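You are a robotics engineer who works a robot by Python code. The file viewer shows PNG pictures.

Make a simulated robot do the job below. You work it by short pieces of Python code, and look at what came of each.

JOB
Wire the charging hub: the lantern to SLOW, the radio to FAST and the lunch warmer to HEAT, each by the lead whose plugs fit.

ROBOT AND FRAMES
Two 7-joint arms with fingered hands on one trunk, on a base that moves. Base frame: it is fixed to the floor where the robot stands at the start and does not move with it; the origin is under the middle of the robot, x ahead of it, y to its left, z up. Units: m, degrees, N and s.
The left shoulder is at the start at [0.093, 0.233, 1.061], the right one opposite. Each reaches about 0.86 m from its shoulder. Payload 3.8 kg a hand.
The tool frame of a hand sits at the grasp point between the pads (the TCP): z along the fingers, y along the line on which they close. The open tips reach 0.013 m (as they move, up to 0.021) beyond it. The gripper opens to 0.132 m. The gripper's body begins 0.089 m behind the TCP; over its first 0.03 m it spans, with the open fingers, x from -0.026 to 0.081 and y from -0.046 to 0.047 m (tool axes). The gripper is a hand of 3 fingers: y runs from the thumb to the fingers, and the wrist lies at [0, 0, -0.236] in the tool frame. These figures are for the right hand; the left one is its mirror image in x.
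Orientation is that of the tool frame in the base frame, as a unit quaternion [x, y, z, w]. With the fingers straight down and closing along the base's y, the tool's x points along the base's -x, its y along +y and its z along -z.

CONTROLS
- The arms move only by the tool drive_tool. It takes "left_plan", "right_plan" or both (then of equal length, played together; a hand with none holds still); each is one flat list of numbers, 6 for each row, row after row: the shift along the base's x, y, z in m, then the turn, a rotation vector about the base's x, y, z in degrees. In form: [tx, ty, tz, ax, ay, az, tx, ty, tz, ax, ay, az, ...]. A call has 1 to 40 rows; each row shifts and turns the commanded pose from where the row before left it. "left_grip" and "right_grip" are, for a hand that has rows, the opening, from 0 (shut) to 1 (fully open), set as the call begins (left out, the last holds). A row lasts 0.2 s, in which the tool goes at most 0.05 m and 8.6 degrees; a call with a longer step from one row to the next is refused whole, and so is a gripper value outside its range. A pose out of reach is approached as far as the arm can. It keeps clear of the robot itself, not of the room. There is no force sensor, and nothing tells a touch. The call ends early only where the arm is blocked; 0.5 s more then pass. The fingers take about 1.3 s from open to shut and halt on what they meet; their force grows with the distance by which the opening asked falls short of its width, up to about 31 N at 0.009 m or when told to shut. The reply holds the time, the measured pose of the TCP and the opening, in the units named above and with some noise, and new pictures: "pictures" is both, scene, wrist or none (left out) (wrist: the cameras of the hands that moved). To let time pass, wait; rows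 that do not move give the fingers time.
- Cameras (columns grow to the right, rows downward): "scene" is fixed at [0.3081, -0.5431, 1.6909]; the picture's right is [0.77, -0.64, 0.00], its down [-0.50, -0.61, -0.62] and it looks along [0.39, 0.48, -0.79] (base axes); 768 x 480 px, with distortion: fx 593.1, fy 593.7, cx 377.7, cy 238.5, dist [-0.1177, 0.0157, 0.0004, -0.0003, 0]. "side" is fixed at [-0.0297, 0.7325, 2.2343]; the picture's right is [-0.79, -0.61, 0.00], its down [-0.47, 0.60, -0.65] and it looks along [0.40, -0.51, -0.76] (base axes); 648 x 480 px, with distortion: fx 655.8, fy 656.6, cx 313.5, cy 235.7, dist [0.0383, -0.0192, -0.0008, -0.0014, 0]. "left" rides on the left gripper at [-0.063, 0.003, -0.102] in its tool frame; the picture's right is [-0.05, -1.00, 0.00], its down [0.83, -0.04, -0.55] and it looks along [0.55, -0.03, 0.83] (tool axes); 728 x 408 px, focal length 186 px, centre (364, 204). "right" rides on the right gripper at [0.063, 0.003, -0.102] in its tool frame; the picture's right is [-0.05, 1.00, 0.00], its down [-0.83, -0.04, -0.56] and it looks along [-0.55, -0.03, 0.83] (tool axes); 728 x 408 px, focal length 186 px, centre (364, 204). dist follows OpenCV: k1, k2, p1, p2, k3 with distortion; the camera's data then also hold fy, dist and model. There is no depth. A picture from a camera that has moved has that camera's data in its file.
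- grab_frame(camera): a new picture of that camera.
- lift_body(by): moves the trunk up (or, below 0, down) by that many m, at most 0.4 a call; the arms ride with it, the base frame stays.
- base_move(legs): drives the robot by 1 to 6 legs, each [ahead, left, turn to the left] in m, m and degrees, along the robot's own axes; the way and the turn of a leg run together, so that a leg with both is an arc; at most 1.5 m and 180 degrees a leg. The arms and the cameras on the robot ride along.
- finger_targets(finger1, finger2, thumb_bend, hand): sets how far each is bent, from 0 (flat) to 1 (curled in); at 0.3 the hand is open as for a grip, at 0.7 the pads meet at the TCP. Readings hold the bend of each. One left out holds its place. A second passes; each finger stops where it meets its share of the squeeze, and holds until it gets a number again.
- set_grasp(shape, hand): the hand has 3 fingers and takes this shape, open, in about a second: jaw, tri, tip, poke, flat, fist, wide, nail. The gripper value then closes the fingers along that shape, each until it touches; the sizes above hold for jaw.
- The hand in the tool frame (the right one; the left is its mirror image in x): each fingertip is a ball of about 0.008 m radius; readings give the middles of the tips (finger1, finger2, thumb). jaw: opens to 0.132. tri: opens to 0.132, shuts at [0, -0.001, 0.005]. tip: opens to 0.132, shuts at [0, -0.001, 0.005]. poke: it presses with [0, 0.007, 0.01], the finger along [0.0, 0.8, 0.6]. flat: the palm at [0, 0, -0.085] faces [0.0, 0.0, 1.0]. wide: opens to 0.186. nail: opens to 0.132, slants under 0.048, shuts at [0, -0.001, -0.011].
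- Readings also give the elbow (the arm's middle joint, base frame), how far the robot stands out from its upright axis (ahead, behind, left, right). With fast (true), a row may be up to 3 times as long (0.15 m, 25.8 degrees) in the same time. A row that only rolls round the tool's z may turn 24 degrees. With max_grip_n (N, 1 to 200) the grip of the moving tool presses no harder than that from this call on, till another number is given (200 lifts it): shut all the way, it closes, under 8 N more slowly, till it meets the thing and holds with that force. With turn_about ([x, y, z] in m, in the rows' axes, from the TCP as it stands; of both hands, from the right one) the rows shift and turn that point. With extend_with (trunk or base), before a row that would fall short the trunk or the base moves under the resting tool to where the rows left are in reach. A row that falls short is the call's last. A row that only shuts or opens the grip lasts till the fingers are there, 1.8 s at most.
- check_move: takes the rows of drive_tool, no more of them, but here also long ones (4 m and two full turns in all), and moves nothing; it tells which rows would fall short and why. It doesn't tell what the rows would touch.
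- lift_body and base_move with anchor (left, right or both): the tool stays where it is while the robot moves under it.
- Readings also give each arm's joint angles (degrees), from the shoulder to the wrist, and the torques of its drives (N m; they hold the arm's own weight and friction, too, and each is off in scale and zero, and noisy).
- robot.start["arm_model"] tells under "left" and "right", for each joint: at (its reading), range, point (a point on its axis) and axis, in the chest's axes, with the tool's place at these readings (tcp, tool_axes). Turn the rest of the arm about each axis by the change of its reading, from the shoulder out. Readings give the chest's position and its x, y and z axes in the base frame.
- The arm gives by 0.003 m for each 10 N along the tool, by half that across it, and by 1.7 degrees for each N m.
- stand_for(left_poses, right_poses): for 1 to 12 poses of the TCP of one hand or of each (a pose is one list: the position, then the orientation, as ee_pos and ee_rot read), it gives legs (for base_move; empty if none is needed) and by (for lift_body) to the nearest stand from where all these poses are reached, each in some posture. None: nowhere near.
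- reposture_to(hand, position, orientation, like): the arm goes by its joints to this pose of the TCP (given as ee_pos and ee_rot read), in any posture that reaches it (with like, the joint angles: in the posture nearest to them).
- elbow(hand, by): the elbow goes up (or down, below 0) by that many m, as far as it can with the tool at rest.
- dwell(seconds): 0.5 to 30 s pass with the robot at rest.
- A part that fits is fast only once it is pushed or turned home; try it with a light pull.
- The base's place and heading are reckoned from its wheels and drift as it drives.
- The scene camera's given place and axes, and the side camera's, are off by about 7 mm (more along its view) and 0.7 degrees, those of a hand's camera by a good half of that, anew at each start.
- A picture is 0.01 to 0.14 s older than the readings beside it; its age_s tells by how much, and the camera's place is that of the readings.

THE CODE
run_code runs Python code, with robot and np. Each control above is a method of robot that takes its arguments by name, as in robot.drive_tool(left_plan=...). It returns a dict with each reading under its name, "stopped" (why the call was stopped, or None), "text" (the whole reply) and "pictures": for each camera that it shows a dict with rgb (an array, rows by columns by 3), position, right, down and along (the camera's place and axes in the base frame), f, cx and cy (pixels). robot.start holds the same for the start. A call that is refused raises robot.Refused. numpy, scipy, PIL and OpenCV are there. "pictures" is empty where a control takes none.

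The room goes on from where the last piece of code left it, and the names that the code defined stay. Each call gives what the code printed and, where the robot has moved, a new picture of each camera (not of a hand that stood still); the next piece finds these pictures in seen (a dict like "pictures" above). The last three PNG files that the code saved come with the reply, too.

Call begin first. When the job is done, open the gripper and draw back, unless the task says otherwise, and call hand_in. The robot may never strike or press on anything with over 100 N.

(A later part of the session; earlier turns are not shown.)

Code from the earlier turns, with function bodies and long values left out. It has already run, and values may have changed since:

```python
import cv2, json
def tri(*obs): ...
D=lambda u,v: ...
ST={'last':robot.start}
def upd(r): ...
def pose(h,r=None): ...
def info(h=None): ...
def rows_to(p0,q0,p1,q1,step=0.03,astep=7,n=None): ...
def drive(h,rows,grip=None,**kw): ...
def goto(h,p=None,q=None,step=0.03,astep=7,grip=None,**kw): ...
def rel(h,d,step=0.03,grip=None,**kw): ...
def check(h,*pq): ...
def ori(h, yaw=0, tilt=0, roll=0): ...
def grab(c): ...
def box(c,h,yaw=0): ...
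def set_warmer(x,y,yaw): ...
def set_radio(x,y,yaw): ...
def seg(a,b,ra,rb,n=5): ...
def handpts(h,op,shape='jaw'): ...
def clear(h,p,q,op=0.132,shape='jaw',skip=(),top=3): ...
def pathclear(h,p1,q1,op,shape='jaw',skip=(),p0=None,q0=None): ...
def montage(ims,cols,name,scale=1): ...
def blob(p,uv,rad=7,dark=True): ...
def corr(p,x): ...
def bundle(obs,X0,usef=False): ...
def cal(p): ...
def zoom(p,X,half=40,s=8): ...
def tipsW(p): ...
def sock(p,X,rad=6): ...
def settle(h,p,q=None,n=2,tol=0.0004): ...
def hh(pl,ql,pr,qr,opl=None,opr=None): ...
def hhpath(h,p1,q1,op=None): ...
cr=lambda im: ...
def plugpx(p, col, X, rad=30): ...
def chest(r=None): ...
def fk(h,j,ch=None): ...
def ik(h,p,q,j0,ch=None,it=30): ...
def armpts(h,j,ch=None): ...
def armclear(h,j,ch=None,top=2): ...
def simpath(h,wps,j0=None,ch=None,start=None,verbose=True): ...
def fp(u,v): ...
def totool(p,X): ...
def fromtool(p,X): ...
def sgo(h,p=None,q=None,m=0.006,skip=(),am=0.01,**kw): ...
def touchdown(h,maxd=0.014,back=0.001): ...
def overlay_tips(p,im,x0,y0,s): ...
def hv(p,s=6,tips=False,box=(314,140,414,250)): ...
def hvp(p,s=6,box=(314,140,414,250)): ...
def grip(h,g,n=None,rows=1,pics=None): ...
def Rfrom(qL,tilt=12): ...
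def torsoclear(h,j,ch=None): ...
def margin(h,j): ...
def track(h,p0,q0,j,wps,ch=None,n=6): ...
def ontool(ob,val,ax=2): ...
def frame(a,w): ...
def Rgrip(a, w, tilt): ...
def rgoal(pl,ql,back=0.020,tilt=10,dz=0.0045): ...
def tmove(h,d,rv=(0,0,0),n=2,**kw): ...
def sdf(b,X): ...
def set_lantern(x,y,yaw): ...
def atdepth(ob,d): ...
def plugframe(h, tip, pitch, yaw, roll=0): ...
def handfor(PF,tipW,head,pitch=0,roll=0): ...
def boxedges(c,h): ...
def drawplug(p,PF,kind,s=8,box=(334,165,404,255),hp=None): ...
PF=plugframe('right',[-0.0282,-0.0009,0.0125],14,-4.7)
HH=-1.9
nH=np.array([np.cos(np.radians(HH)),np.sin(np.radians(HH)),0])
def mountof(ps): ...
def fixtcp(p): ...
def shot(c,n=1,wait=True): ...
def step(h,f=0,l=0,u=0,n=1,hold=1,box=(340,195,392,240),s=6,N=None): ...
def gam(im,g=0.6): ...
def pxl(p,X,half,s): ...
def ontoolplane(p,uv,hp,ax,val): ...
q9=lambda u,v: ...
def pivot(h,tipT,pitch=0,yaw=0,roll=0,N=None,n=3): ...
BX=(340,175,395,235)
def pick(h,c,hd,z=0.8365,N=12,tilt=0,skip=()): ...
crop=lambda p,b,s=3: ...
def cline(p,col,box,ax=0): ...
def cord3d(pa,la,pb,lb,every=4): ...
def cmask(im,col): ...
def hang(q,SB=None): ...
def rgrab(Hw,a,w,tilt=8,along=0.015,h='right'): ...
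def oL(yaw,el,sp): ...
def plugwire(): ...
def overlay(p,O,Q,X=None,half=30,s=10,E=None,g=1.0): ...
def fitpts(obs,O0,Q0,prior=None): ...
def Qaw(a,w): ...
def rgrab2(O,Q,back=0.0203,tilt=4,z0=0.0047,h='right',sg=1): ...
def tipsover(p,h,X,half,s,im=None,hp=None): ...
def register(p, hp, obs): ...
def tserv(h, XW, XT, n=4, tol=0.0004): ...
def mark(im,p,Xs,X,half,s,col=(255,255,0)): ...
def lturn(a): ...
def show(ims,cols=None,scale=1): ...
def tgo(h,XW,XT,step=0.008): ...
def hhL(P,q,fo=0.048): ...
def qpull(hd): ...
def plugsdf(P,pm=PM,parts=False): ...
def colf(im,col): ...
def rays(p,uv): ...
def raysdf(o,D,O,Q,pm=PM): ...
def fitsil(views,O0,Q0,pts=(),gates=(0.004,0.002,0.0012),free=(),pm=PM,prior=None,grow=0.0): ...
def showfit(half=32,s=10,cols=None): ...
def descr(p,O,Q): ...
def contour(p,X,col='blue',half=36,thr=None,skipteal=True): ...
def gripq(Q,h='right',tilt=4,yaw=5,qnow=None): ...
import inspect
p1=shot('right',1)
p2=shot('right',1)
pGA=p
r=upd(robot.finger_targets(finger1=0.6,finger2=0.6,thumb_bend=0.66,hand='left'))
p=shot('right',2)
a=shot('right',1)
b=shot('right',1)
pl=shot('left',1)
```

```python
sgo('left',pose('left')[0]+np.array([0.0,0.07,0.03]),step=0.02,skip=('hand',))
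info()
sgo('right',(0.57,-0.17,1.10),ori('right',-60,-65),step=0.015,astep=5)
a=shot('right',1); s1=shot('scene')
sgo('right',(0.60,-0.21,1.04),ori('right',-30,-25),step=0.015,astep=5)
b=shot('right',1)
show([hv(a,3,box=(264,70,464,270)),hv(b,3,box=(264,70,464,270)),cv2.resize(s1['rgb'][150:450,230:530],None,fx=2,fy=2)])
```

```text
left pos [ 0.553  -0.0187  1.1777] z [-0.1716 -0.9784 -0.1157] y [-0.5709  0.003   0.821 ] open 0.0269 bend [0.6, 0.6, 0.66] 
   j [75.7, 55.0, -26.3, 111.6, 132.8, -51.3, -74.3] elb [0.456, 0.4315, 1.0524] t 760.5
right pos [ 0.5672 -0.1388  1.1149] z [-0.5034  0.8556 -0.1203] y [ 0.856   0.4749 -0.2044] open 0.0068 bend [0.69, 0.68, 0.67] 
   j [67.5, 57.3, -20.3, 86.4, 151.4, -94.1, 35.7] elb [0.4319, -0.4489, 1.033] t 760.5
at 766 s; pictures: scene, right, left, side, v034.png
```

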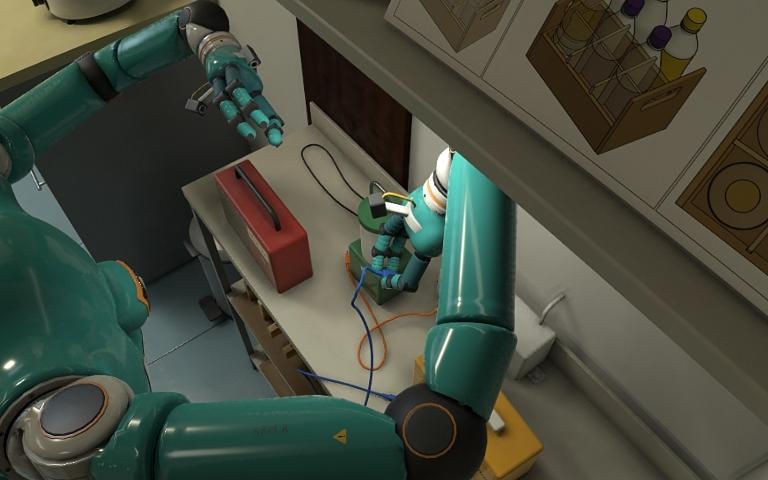

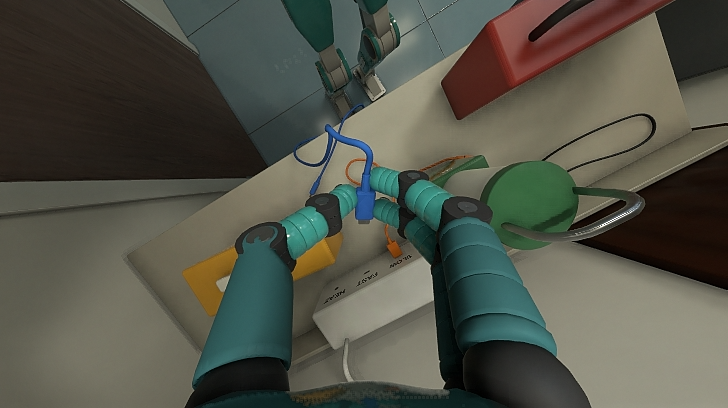

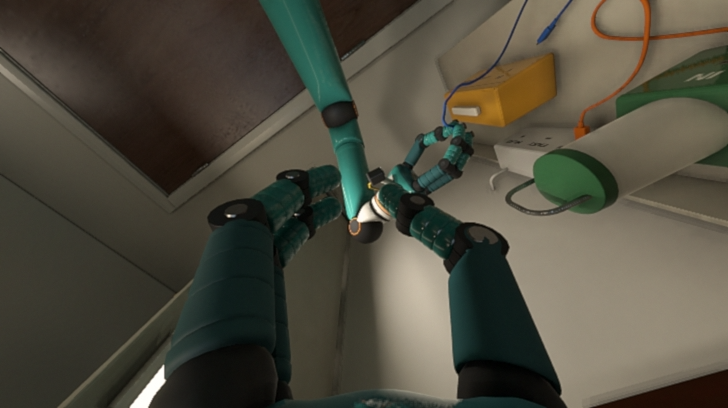

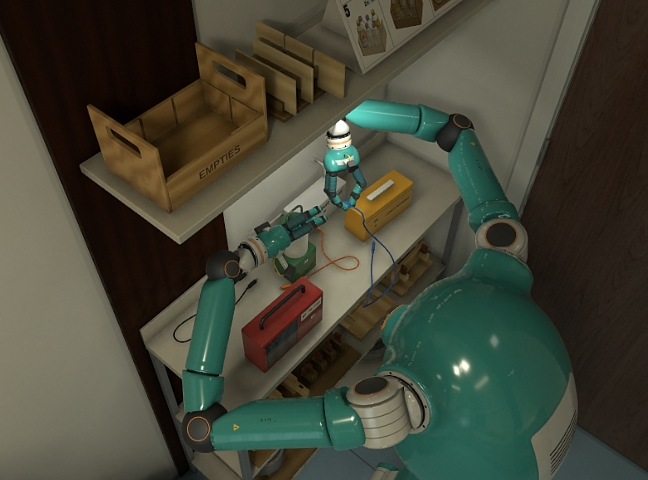

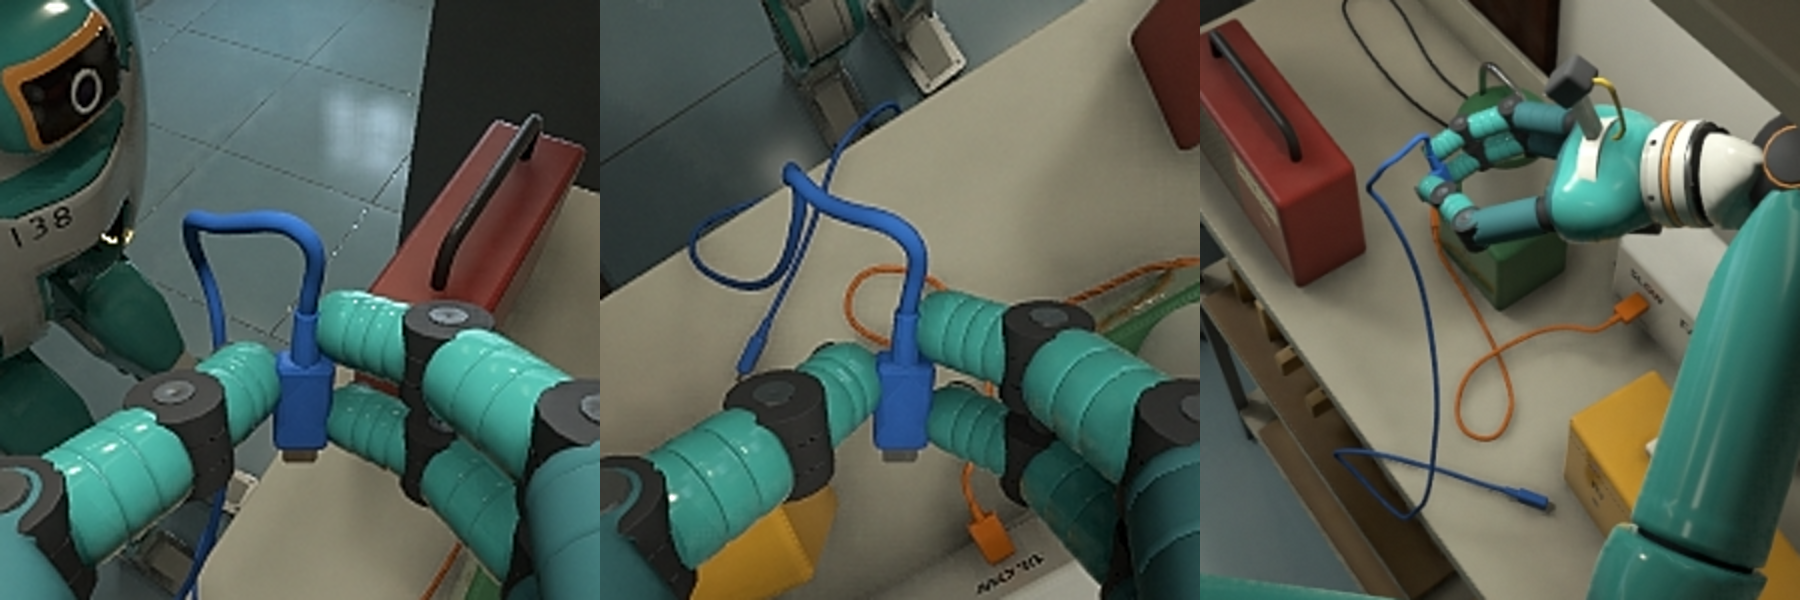

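```python
sgo('right',(0.62,-0.23,1.0),ori('right',0,3),step=0.015,astep=5)
p=shot('right',2); pl=shot('left',2)
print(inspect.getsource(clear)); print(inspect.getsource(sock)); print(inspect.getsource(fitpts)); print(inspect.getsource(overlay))
for t in (0,4,8,12): print(t,clear('right',np.array([0.696,-0.287,0.866]),ori('right',4,t),0.007))
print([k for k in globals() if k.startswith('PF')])
show([hv(p,8,box=(324,150,404,250)), zoom(pl,pose('right')[0],40,10)[0]])
```

```text
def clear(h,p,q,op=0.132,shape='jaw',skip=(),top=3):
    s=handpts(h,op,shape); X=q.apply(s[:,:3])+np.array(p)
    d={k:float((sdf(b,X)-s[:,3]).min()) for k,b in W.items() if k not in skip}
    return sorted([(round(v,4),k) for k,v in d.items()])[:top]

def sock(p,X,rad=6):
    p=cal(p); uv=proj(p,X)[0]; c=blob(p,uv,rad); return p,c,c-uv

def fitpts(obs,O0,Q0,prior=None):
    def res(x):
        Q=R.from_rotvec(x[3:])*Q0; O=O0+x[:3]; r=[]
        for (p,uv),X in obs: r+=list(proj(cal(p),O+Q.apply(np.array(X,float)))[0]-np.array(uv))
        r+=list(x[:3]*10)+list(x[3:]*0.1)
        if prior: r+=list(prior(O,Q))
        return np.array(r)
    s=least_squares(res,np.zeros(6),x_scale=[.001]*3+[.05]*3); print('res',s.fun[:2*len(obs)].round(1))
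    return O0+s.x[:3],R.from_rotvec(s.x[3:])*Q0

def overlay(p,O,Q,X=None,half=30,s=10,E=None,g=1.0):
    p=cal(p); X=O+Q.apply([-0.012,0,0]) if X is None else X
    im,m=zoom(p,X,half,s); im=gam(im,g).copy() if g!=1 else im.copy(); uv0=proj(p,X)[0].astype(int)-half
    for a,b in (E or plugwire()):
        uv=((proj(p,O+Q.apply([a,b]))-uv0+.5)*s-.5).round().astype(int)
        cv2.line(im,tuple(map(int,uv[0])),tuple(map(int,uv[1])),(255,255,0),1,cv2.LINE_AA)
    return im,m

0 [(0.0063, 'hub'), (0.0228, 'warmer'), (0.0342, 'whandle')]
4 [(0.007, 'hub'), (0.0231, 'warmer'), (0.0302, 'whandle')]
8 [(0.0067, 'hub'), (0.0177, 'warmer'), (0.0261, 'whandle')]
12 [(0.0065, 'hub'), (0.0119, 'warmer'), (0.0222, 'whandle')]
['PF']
at 769 s; pictures: scene, right, side, v035.png
```

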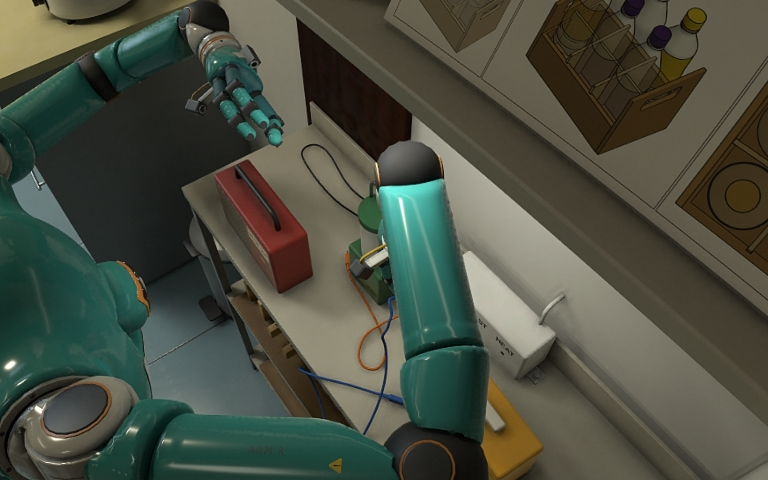

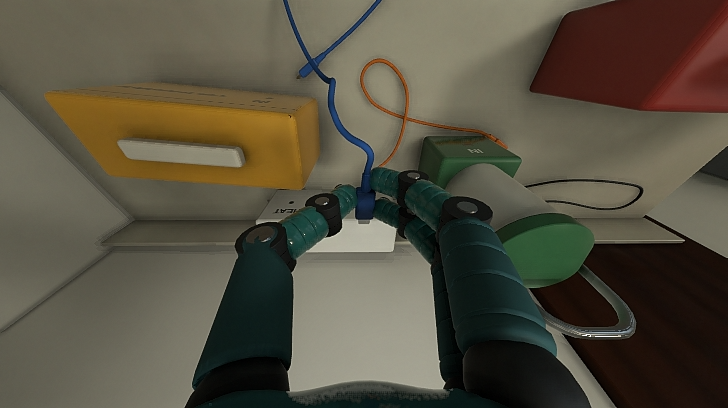

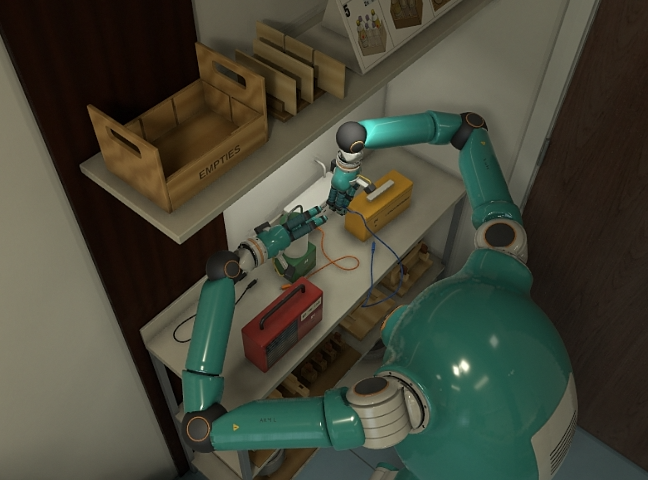

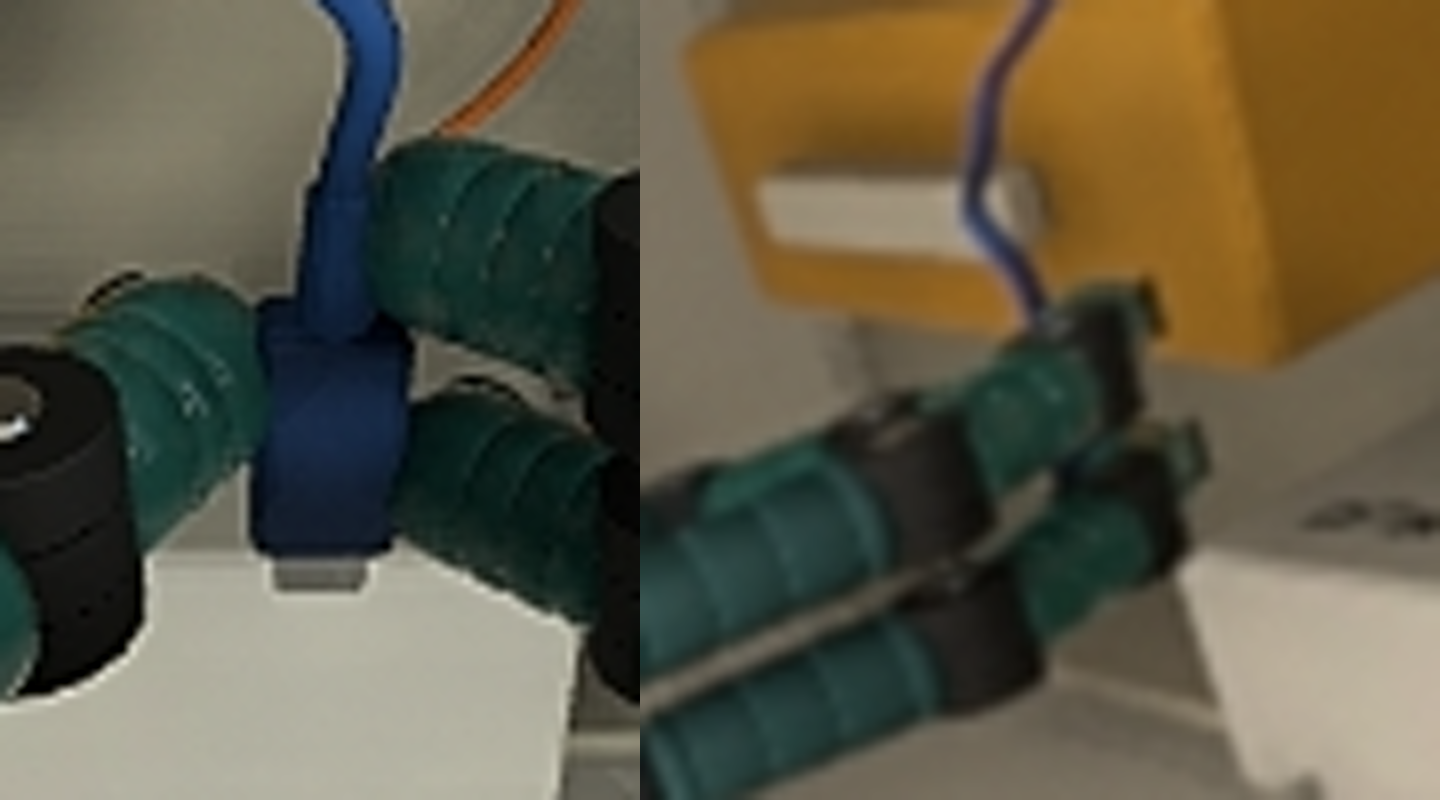

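```python
def px(u,v,s=8,box=(324,150)): return (box[0]+(u+.5)/s-.5,box[1]+(v+.5)/s-.5)
for pit in (0,4,8):
    b=ontool((p,px(334,348)),0.001); f=ontool((p,px(321.5,555)),0.001+0.024*np.sin(np.radians(pit))); t=ontool((p,px(318.5,590)),0.001+0.002+0.0306*np.sin(np.radians(pit)))
    print(pit,b.round(4),f.round(4),t.round(4),'len',np.linalg.norm(f-b).round(4),np.linalg.norm(t-f).round(4),'yaw',np.degrees(np.arctan2((f-b)[1],-(f-b)[0])).round(1))
    print('  w',np.linalg.norm(ontool((p,px(257,348)),0.001)-ontool((p,px(413,348)),0.001)).round(4),np.linalg.norm(ontool((p,px(250,548)),f[2])-ontool((p,px(393,548)),f[2])).round(4),np.linalg.norm(ontool((p,px(272,580)),t[2])-ontool((p,px(366,580)),t[2])).round(4))
print(PF)
ims=[]
for pit in (0,4,8):
    t=ontool((p,px(318.5,590)),0.003+0.0306*np.sin(np.radians(pit)))+np.array([0,0,0.00125])
    F=plugframe('right',t,pit,-4,0); ims.append(drawplug(pGA,F,'C',s=10,box=(340,170,390,235)))
show(ims)
```

```text
0 [0.0024 0.0006 0.001 ] [-0.0186 -0.0016  0.001 ] [-0.0242 -0.0021  0.003 ] len 0.0211 0.006 yaw -5.8
  w 0.0125 0.0126 0.0085
4 [0.0024 0.0006 0.001 ] [-0.0199 -0.0016  0.0027] [-0.026  -0.0022  0.0051] len 0.0225 0.0066 yaw -5.6
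  w 0.0125 0.0128 0.0087
8 [0.0024 0.0006 0.001 ] [-0.0212 -0.0017  0.0043] [-0.0277 -0.0023  0.0073] len 0.024 0.0072 yaw -5.5
  w 0.0125 0.013 0.0089
{'tip': array([-0.0282, -0.0009,  0.0125]), 'R': Rotation.from_matrix(array([[-0.967 , -0.0795, -0.2419],
                            [-0.0819,  0.9966,  0.    ],
                            [ 0.2411,  0.0198, -0.9703]]))}
at 769 s; pictures: v036.png
```

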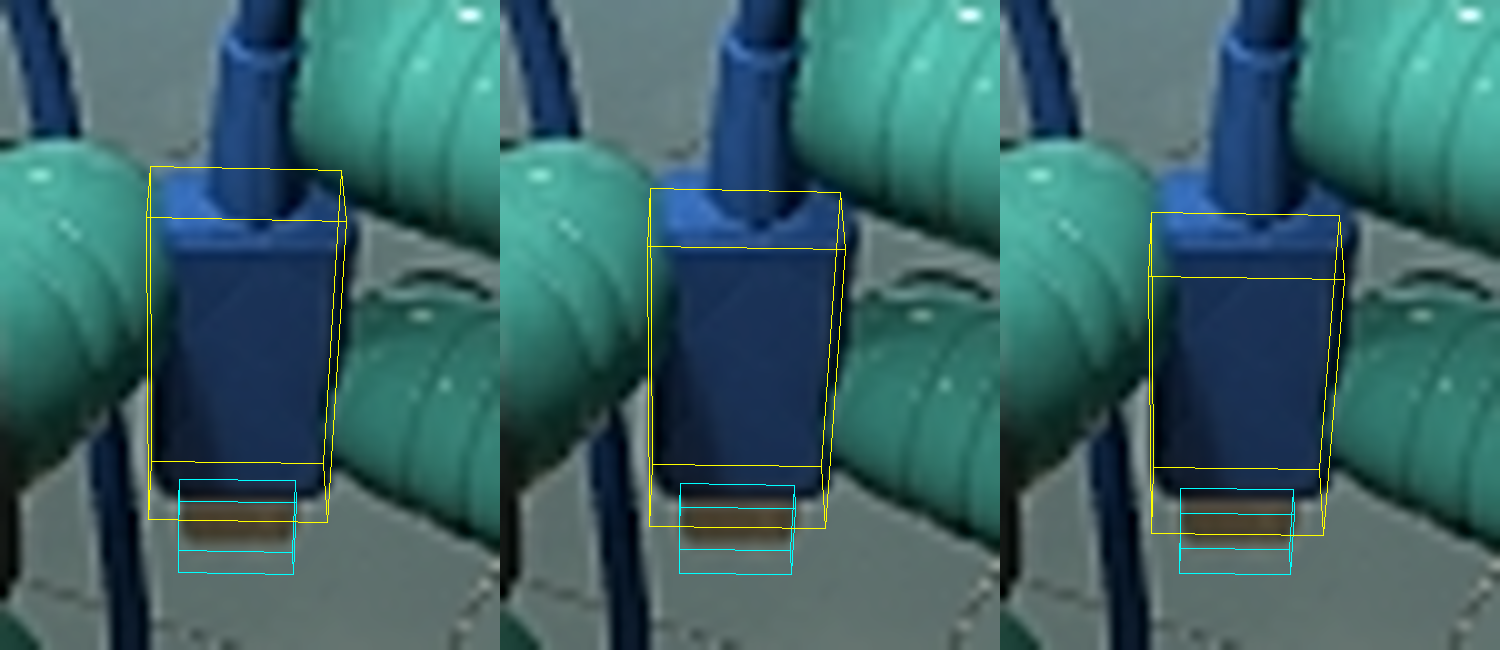

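```python
pc=cal(p)
ims=[]
for z0,pit in ((0.001,0),(0.001,4),(0.001,8)):
    b=ontool((pc,px(334,348)),z0); f=ontool((pc,px(321.5,555)),z0+0.024*np.sin(np.radians(pit))); t=ontool((pc,px(318.5,590)),z0+0.002+0.0306*np.sin(np.radians(pit)))
    print(pit,b.round(4),f.round(4),t.round(4),'len',np.linalg.norm(f-b).round(4),np.linalg.norm(t-f).round(4),'yaw',np.degrees(np.arctan2((f-b)[1],-(f-b)[0])).round(1))
    print('  w',np.linalg.norm(ontool((pc,px(257,348)),z0)-ontool((pc,px(413,348)),z0)).round(4),np.linalg.norm(ontool((pc,px(250,548)),f[2])-ontool((pc,px(393,548)),f[2])).round(4),np.linalg.norm(ontool((pc,px(272,580)),t[2])-ontool((pc,px(366,580)),t[2])).round(4))
    F=plugframe('right',t+np.array([0,0,0.00125]),pit,-5.5,0); ims.append(drawplug(pGA,F,'C',s=10,box=(340,170,390,235)))
show(ims)
```

```text
0 [0.0051 0.0007 0.001 ] [-0.0154 -0.0012  0.001 ] [-0.0209 -0.0017  0.003 ] len 0.0206 0.0059 yaw -5.3
  w 0.0122 0.0122 0.0083
4 [0.0051 0.0007 0.001 ] [-0.0167 -0.0013  0.0027] [-0.0227 -0.0018  0.0051] len 0.022 0.0065 yaw -5.2
  w 0.0122 0.0124 0.0085
8 [0.0051 0.0007 0.001 ] [-0.018  -0.0013  0.0043] [-0.0244 -0.0019  0.0073] len 0.0235 0.0071 yaw -5.0
  w 0.0122 0.0126 0.0087
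at 769 s; pictures: v037.png
```

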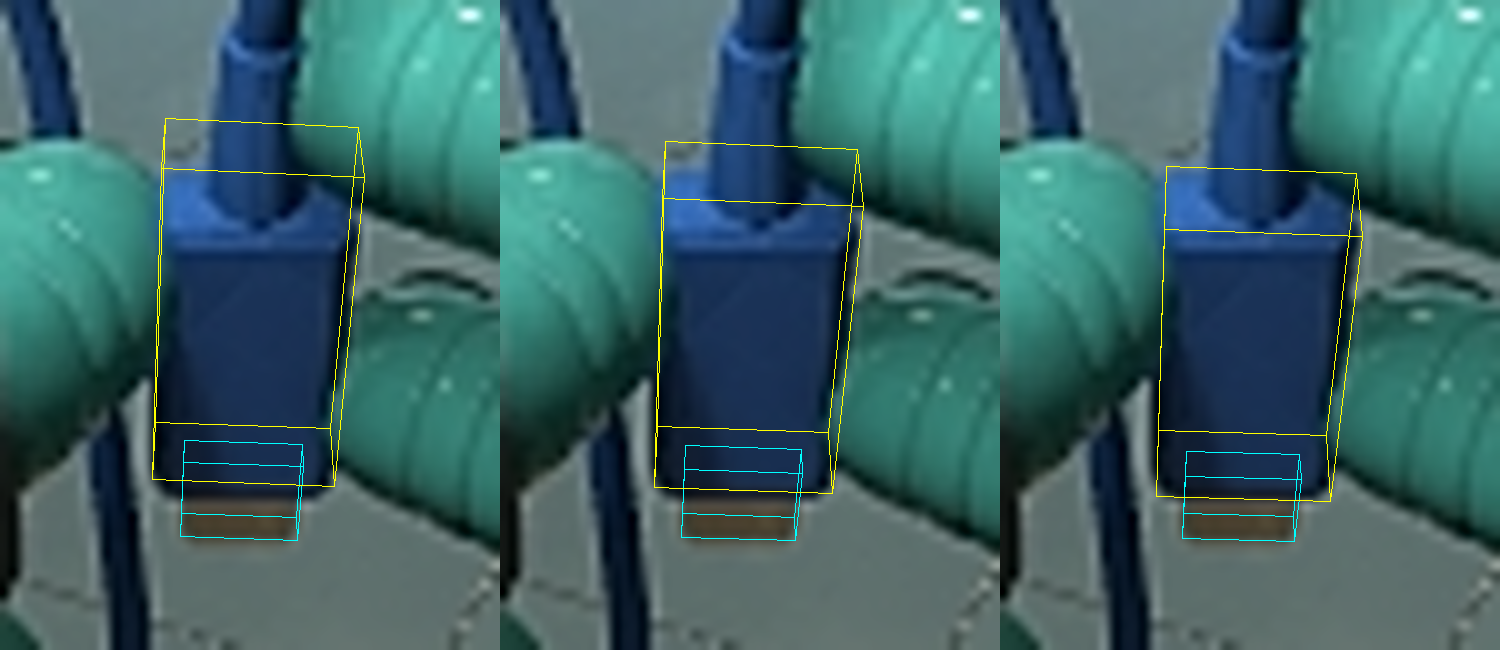

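```python
PF=plugframe('right',(-0.024,-0.0019,0.008),7,-5,-3)
im0=drawplug(pGA,PF,'C',s=10,box=(340,170,390,235))
FAST=np.array([0.722,-0.287,0.861])
P,Q=handfor(PF,FAST-0.02*nH+[0,0.03,0.09],HH); print(P,clear('right',P,Q,0.007))
sgo('right',P,Q,step=0.015,astep=5); a=shot('right',2)
P,Q=handfor(PF,FAST-0.02*nH+[0,0.015,0.04],HH); print(P,clear('right',P,Q,0.007))
sgo('right',P,Q,step=0.01,astep=5); b=shot('right',2)
show([im0,cv2.resize(hv(a,4,box=(284,90,444,252)),(650,650)),cv2.resize(hv(b,4,box=(284,90,444,252)),(650,650))])
```

```text
[ 0.6771 -0.256   0.956 ] [(0.0325, 'warmer'), (0.0496, 'hub'), (0.0571, 'ltop')]
[ 0.6771 -0.271   0.906 ] [(0.0072, 'warmer'), (0.0259, 'hub'), (0.0438, 'whandle')]
at 773 s; pictures: scene, right, side, v038.png
```

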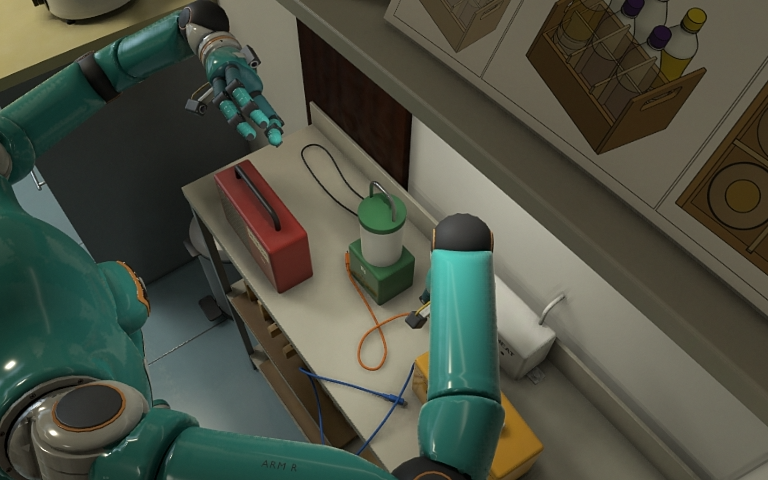

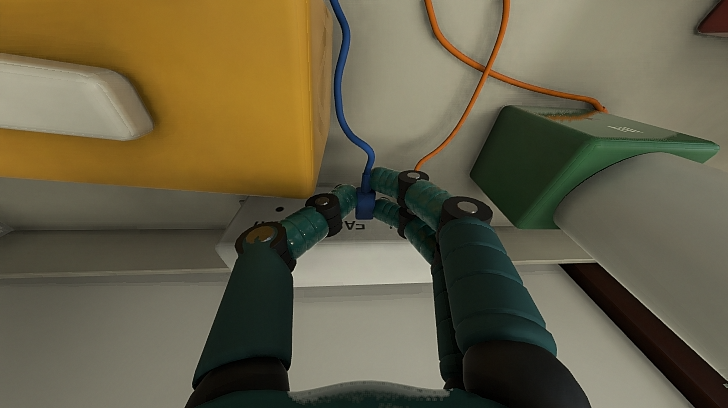

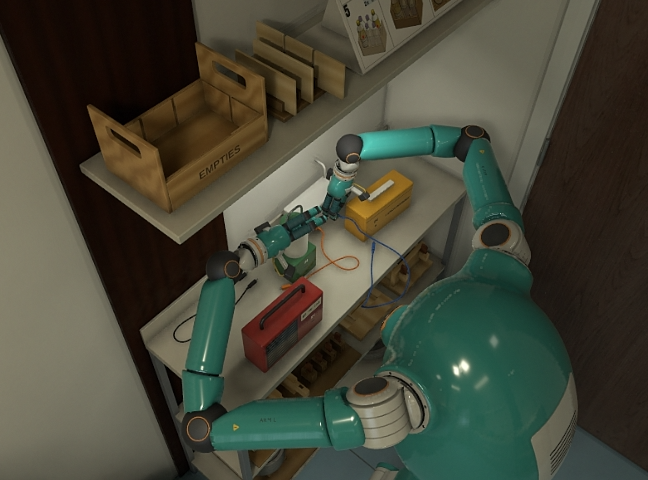

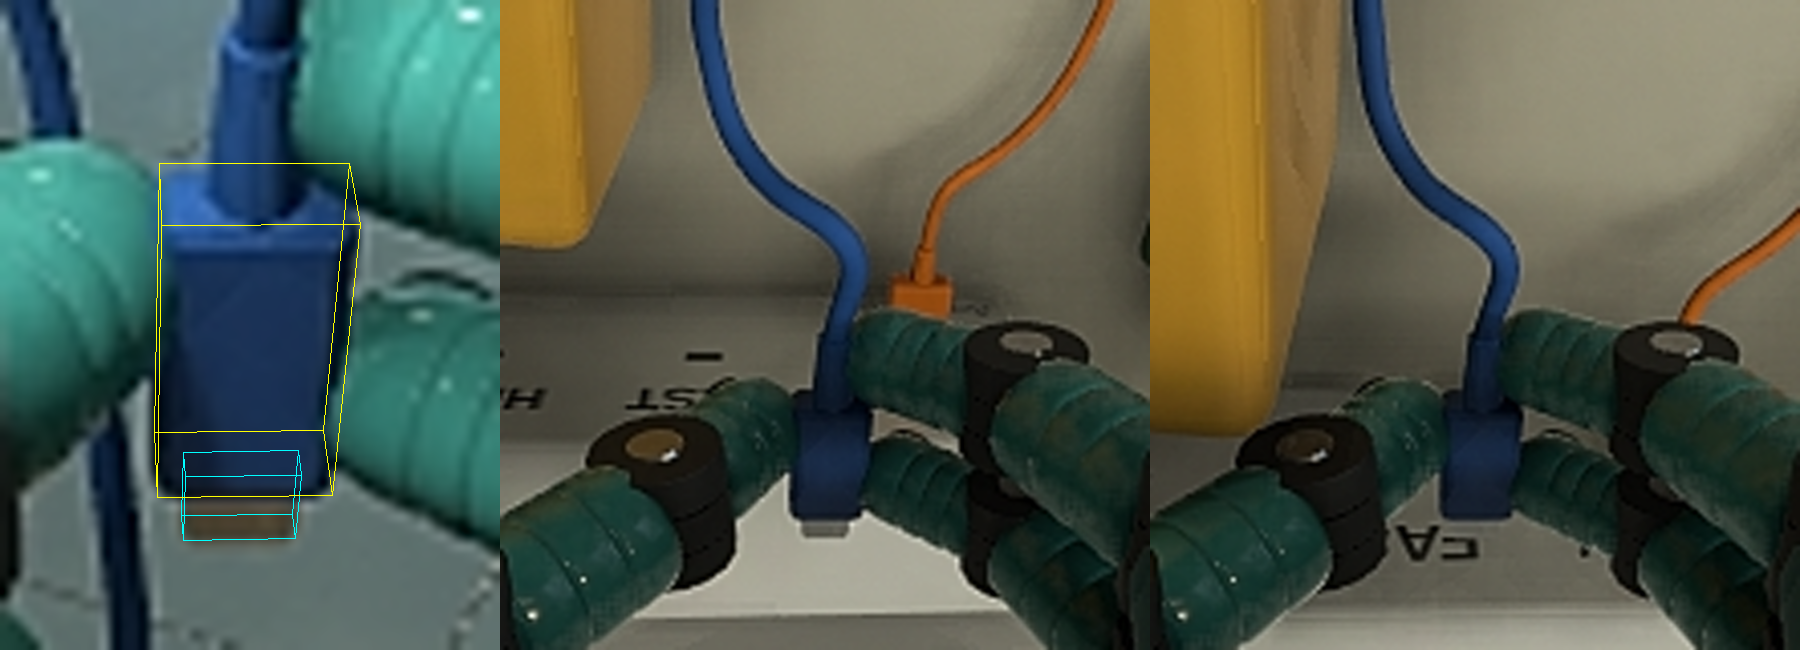

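```python
OB=[a]
for d in ([-0.013,0.012,0.012],[-0.013,0.008,0.0],[-0.013,0,-0.004],[-0.013,0,0.0]):
    P,Q=handfor(PF,FAST+d[0]*nH+[0,d[1],d[2]],HH); print(P,clear('right',P,Q,0.007))
    sgo('right',P,Q,step=0.008,astep=5,m=0.004); OB.append(shot('right',2))
S=[sock(x,FAST) for x in OB]
for s_ in S: print(s_[1].round(2),s_[2].round(2))
show([mark(zoom(x,FAST,20,9)[0],[]) if False else zoom(x,FAST,20,9)[0] for x in OB])
```

```text
[ 0.6841 -0.2743  0.878 ] [(0.011, 'warmer'), (0.0188, 'hub'), (0.0396, 'whandle')]
[ 0.6841 -0.2783  0.866 ] [(0.01, 'warmer'), (0.0187, 'hub'), (0.0297, 'whandle')]
[ 0.6841 -0.2863  0.862 ] [(0.01, 'warmer'), (0.0184, 'hub'), (0.0207, 'whandle')]
[ 0.6841 -0.2863  0.866 ] [(0.0109, 'warmer'), (0.0184, 'hub'), (0.0229, 'whandle')]
[333.77 178.5 ] [-0.24  0.02]
[346.5  222.87] [-0.7   0.49]
[354.83 232.83] [-0.42 -1.12]
[364.02 238.64] [0.22 0.42]
[362.85 232.77] [-0.51  0.08]
at 779 s; pictures: scene, right, side, v039.png
```

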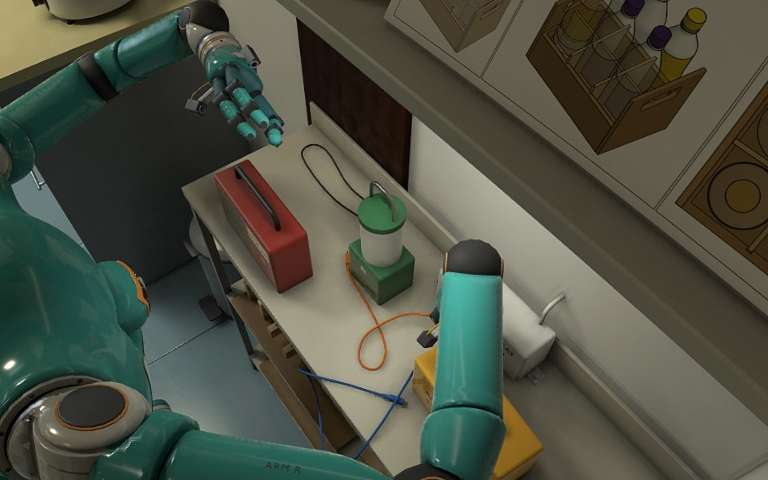

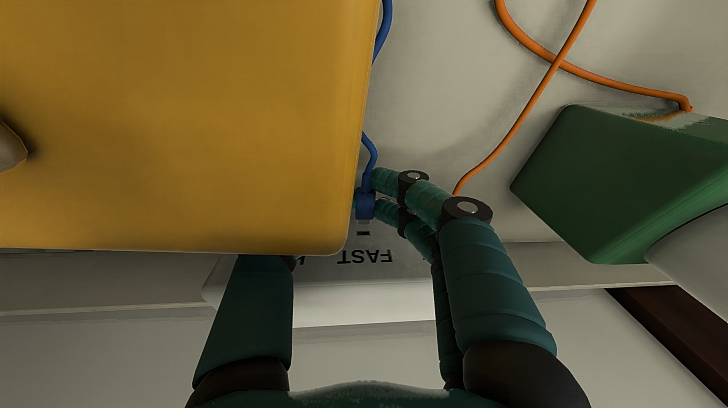

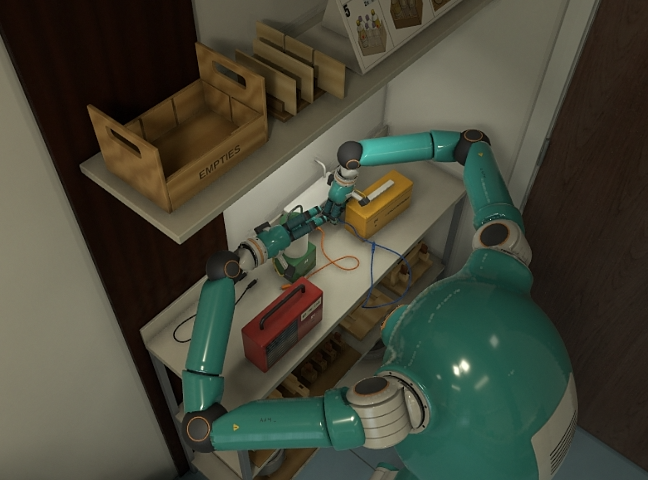

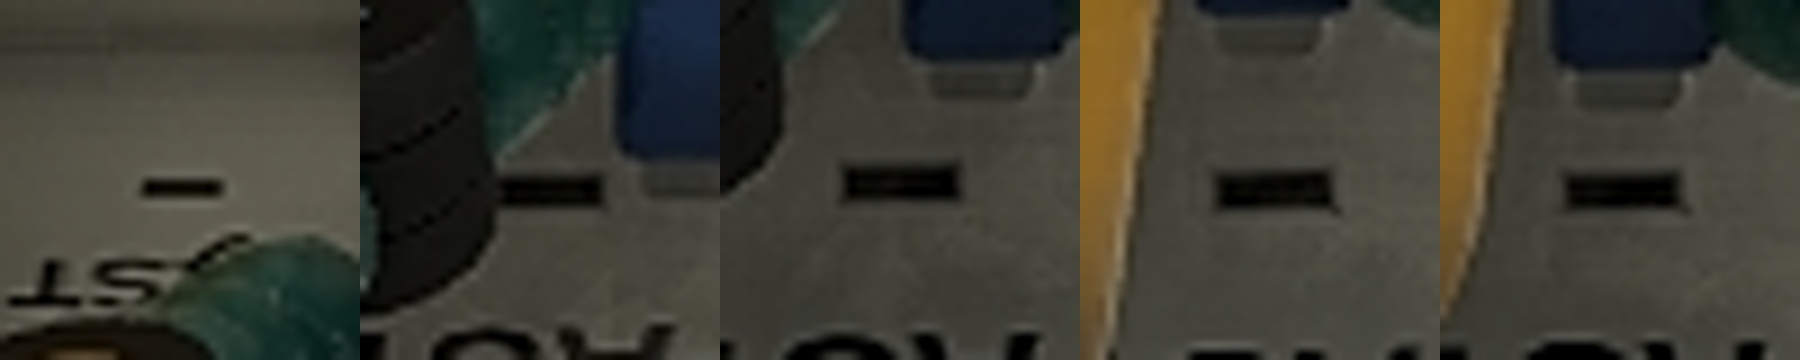

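```python
FAST=tri([(s_[0],s_[1]) for s_ in (S[0],S[2],S[3],S[4])]); print(FAST)
FAST=np.array(FAST[0] if isinstance(FAST,tuple) else FAST)
def rel2(h,PF,X,p=None,N=None):
    N=nH if N is None else N; p=p or ST['p']; d=(fromtool(p,PF['tip'])-X)*1000; return np.array([d@N,d@[-N[1],N[0],0],d[2]]).round(1)
CMD={'d':np.zeros(3),'p0':pose('right')[0]}
BX=(345,205,381,245)
ims=[step('right',0,box=BX,s=9)]; print(rel2('right',PF,FAST))
ims+=[step('right',6,n=2,box=BX,s=9)]; print(rel2('right',PF,FAST))
ims+=[step('right',3,box=BX,s=9)]; print(rel2('right',PF,FAST))
show([gam(i,0.6) for i in ims])
```

```text
Traceback (most recent call last):
  File "code185", line 1, in <module>
    FAST=tri([(s_[0],s_[1]) for s_ in (S[0],S[2],S[3],S[4])]); print(FAST)
  File "code2", line 20, in tri
    for p,uv in obs:
        ^^^^
ValueError: too many values to unpack (expected 2)
at 779 s; pictures: none, as the robot has not moved
```

```python
F2=tri(*[(s_[0],s_[1]) for s_ in (S[0],S[2],S[3],S[4])]); print(F2)
```

```text
(array([ 0.722 , -0.2872,  0.8609]), [[0.1, -0.1], [0.1, 1.0], [-0.5, -0.6], [0.2, -0.2]])
at 779 s; pictures: none, as the robot has not moved
```

```python
FAST=F2[0]
def rel2(h,PF,X,p=None,N=None):
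    N=nH if N is None else N; p=p or ST['p']; d=(fromtool(p,PF['tip'])-X)*1000; return np.array([d@N,d@[-N[1],N[0],0],d[2]]).round(1)
CMD={'d':np.zeros(3),'p0':pose('right')[0]}
BX=(345,205,381,245)
ims=[step('right',0,box=BX,s=12)]; print(rel2('right',PF,FAST))
ims+=[step('right',6,n=2,box=BX,s=12)]; print(rel2('right',PF,FAST))
ims+=[step('right',3,box=BX,s=12)]; print(rel2('right',PF,FAST))
show([gam(i,0.6) for i in ims])
```

```text
cmd [0. 0. 0.] meas [0. 0. 0.] lag [0. 0. 0.] tq [11.16, 8.92, 4.81, 0.59, -0.16, -0.01] op 0.0069
[-12.   -0.5   0.2]
cmd [6. 0. 0.] meas [ 5.1 -0.  -1.9] lag [0.9 0.  1.9] tq [11.35, 8.66, 5.32, 0.17, -0.2, -0.03] op 0.0069
[-6.4  0.1 -0.6]
cmd [9. 0. 0.] meas [ 8.7  0.8 -0.9] lag [ 0.3 -0.8  0.9] tq [11.64, 8.85, 5.05, 0.16, -0.19, -0.05] op 0.0069
[-3.8  1.   0.6]
at 781 s; pictures: scene, right, side, v040.png
```

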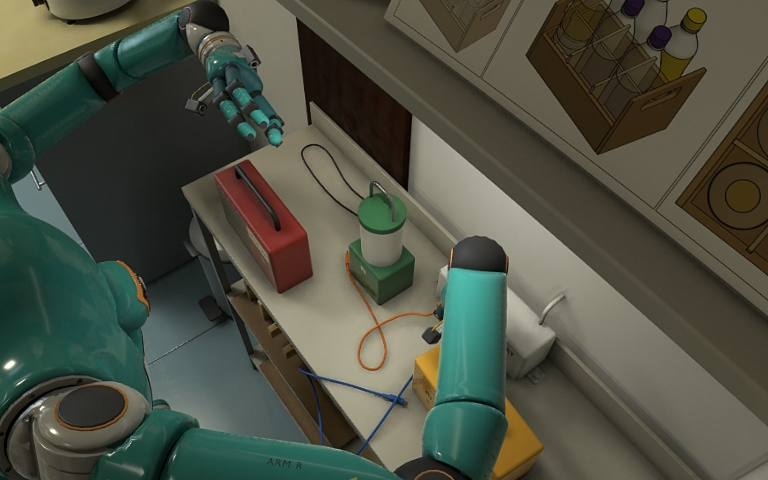

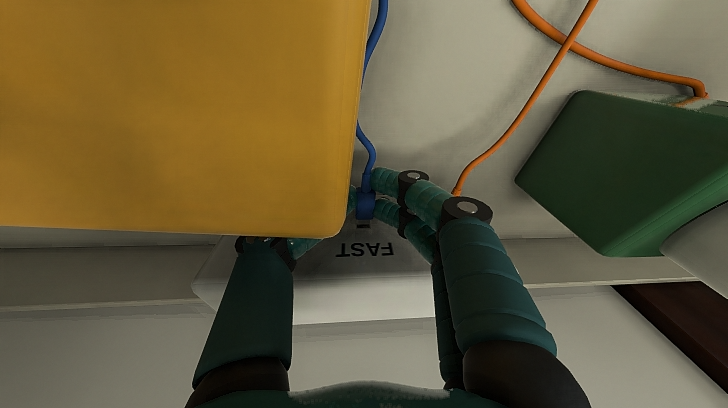

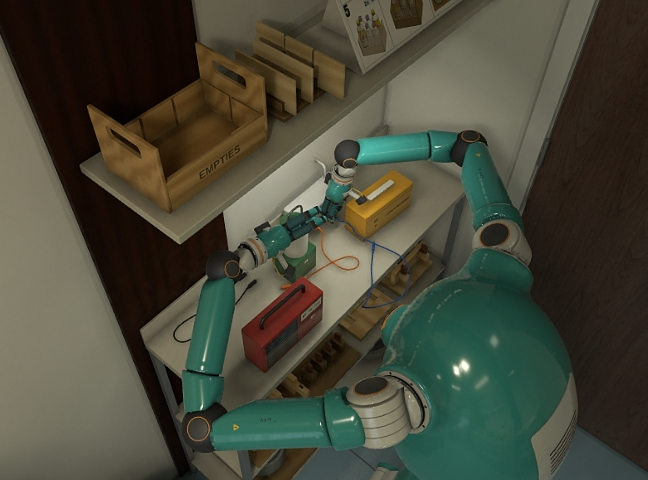

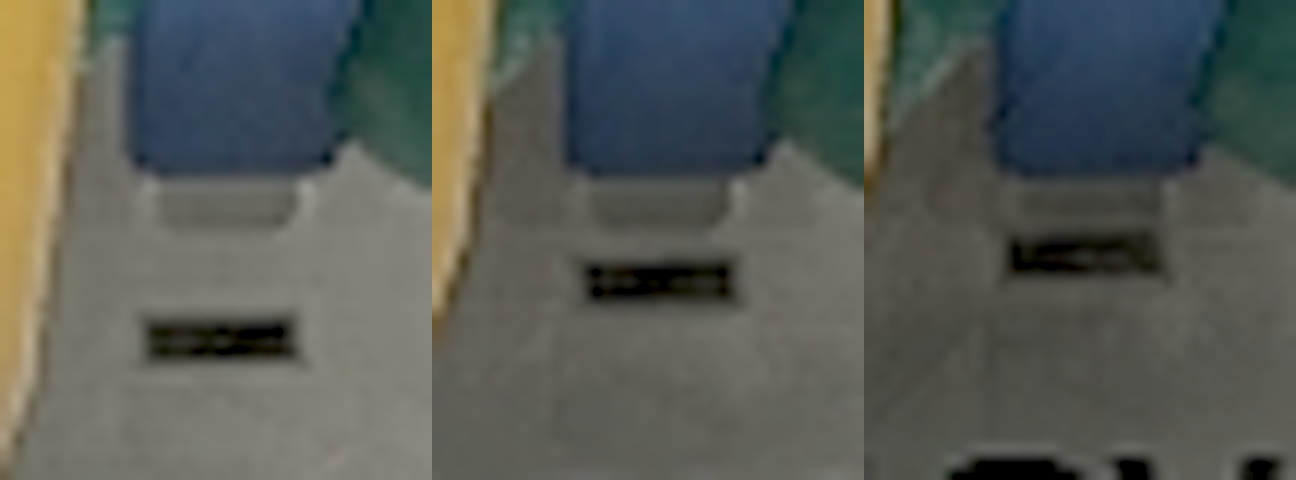

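```python
ims=[]
for f,l,u in ((1.5,-0.6,0),(1.5,0,0),(1.2,0,0)):
    ims+=[step('right',f,l,u,box=BX,s=12,hold=2)]; print(rel2('right',PF,FAST))
show([gam(i,0.6) for i in ims])
```

```text
cmd [10.5 -0.6  0. ] meas [ 8.6 -1.8 -1.1] lag [1.9 1.2 1.1] tq [11.22, 8.71, 4.82, 0.3, -0.22, -0.02] op 0.0069
[-1.6 -0.5 -0.9]
cmd [12.  -0.6  0. ] meas [11.8 -0.6 -1.5] lag [0.2 0.  1.5] tq [11.83, 8.52, 5.08, 0.46, -0.18, 0.08] op 0.0069
[-1.5 -0.3  0.2]
cmd [13.2 -0.6  0. ] meas [11.1  1.  -1.1] lag [ 2.1 -1.6  1.1] tq [11.27, 8.92, 5.33, -0.06, -0.38, 0.07] op 0.0069
[-1.1 -0.5 -1.3]
at 783 s; pictures: scene, right, side, v041.png
```

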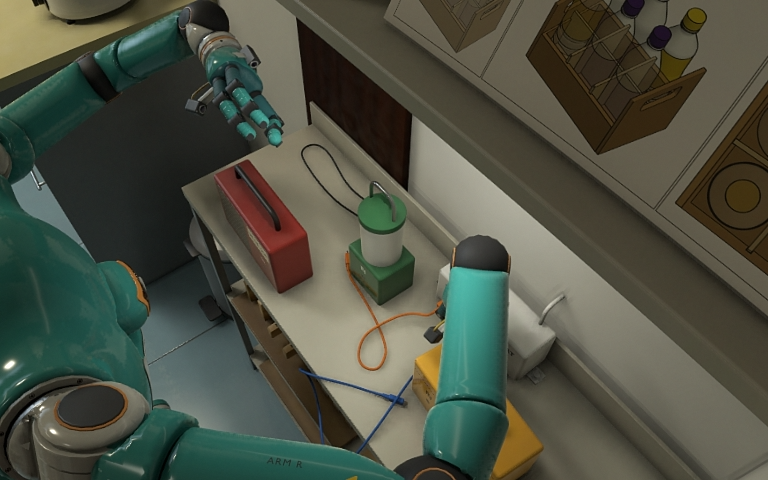

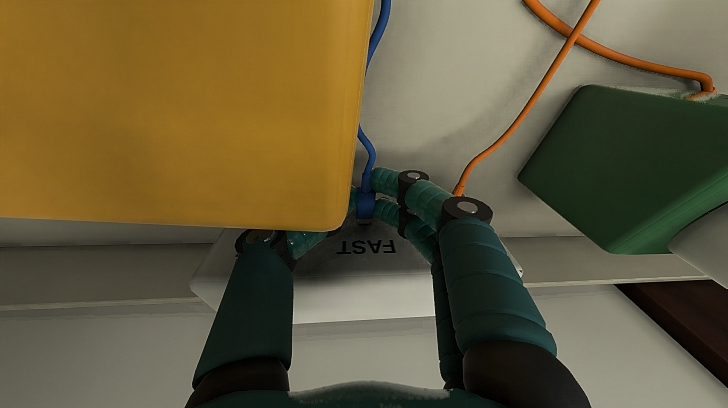

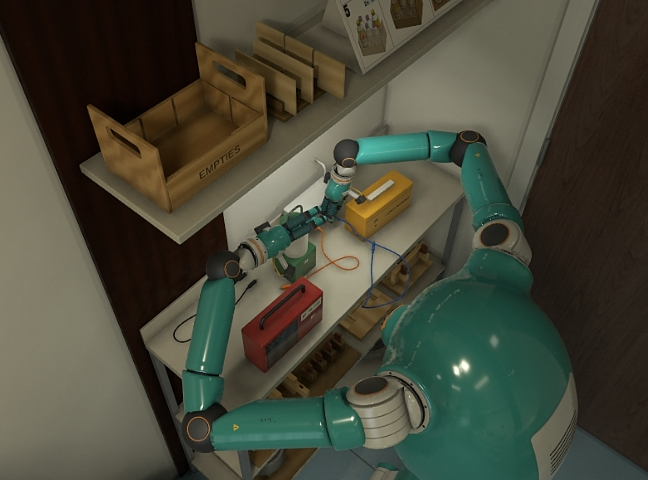

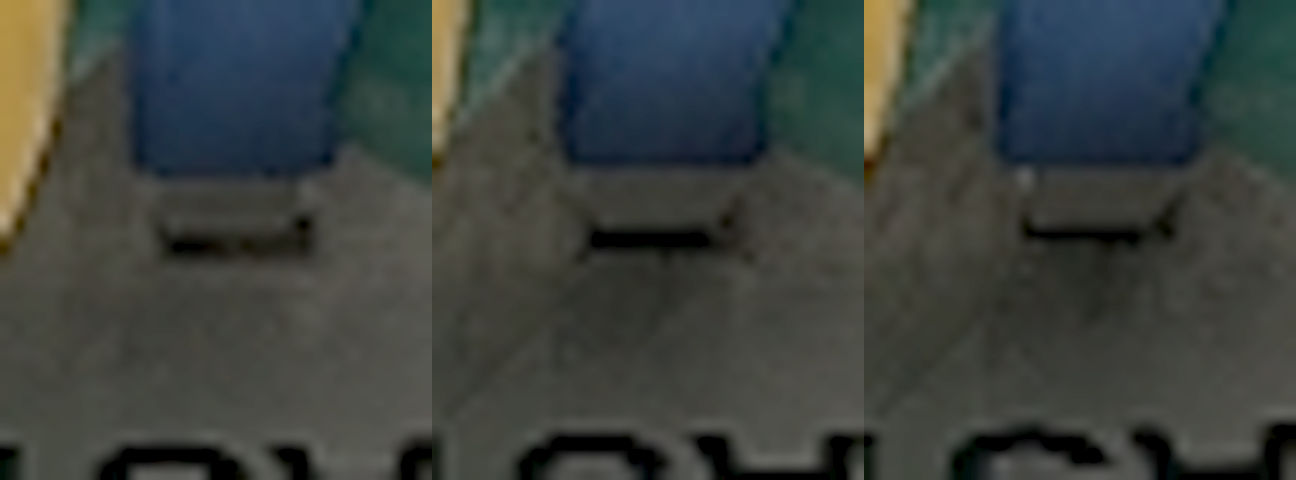

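```python
ims=[]
for f,l,u in ((-3,0,0),(0,0,1.2),(1.5,0,0),(1.2,0,0)):
    ims+=[step('right',f,l,u,box=BX,s=12,hold=2)]; print(rel2('right',PF,FAST))
show([gam(i,0.6) for i in ims])
```

```text
cmd [10.2 -0.6  0. ] meas [10.1  0.7 -1. ] lag [ 0.1 -1.3  1. ] tq [10.65, 9.57, 5.07, 0.47, -0.14, -0.08] op 0.0069
[-3.   0.6 -0.5]
cmd [10.2 -0.6  1.2] meas [ 8.5  0.6 -1. ] lag [ 1.7 -1.2  2.2] tq [11.87, 9.29, 4.93, 0.47, -0.17, -0.06] op 0.0069
[-2.6  0.1  1. ]
cmd [11.7 -0.6  1.2] meas [11.6 -0.9  1.4] lag [ 0.1  0.3 -0.2] tq [11.5, 8.83, 5.16, 0.36, -0.23, 0.0] op 0.0069
[-0.  -1.   0.5]
cmd [12.9 -0.6  1.2] meas [11.6 -0.8  1.5] lag [ 1.3  0.2 -0.3] tq [11.29, 9.22, 5.19, 0.02, -0.16, 0.0] op 0.0069
[ 0.  -0.9  0.5]
at 786 s; pictures: scene, side, v042.png
```

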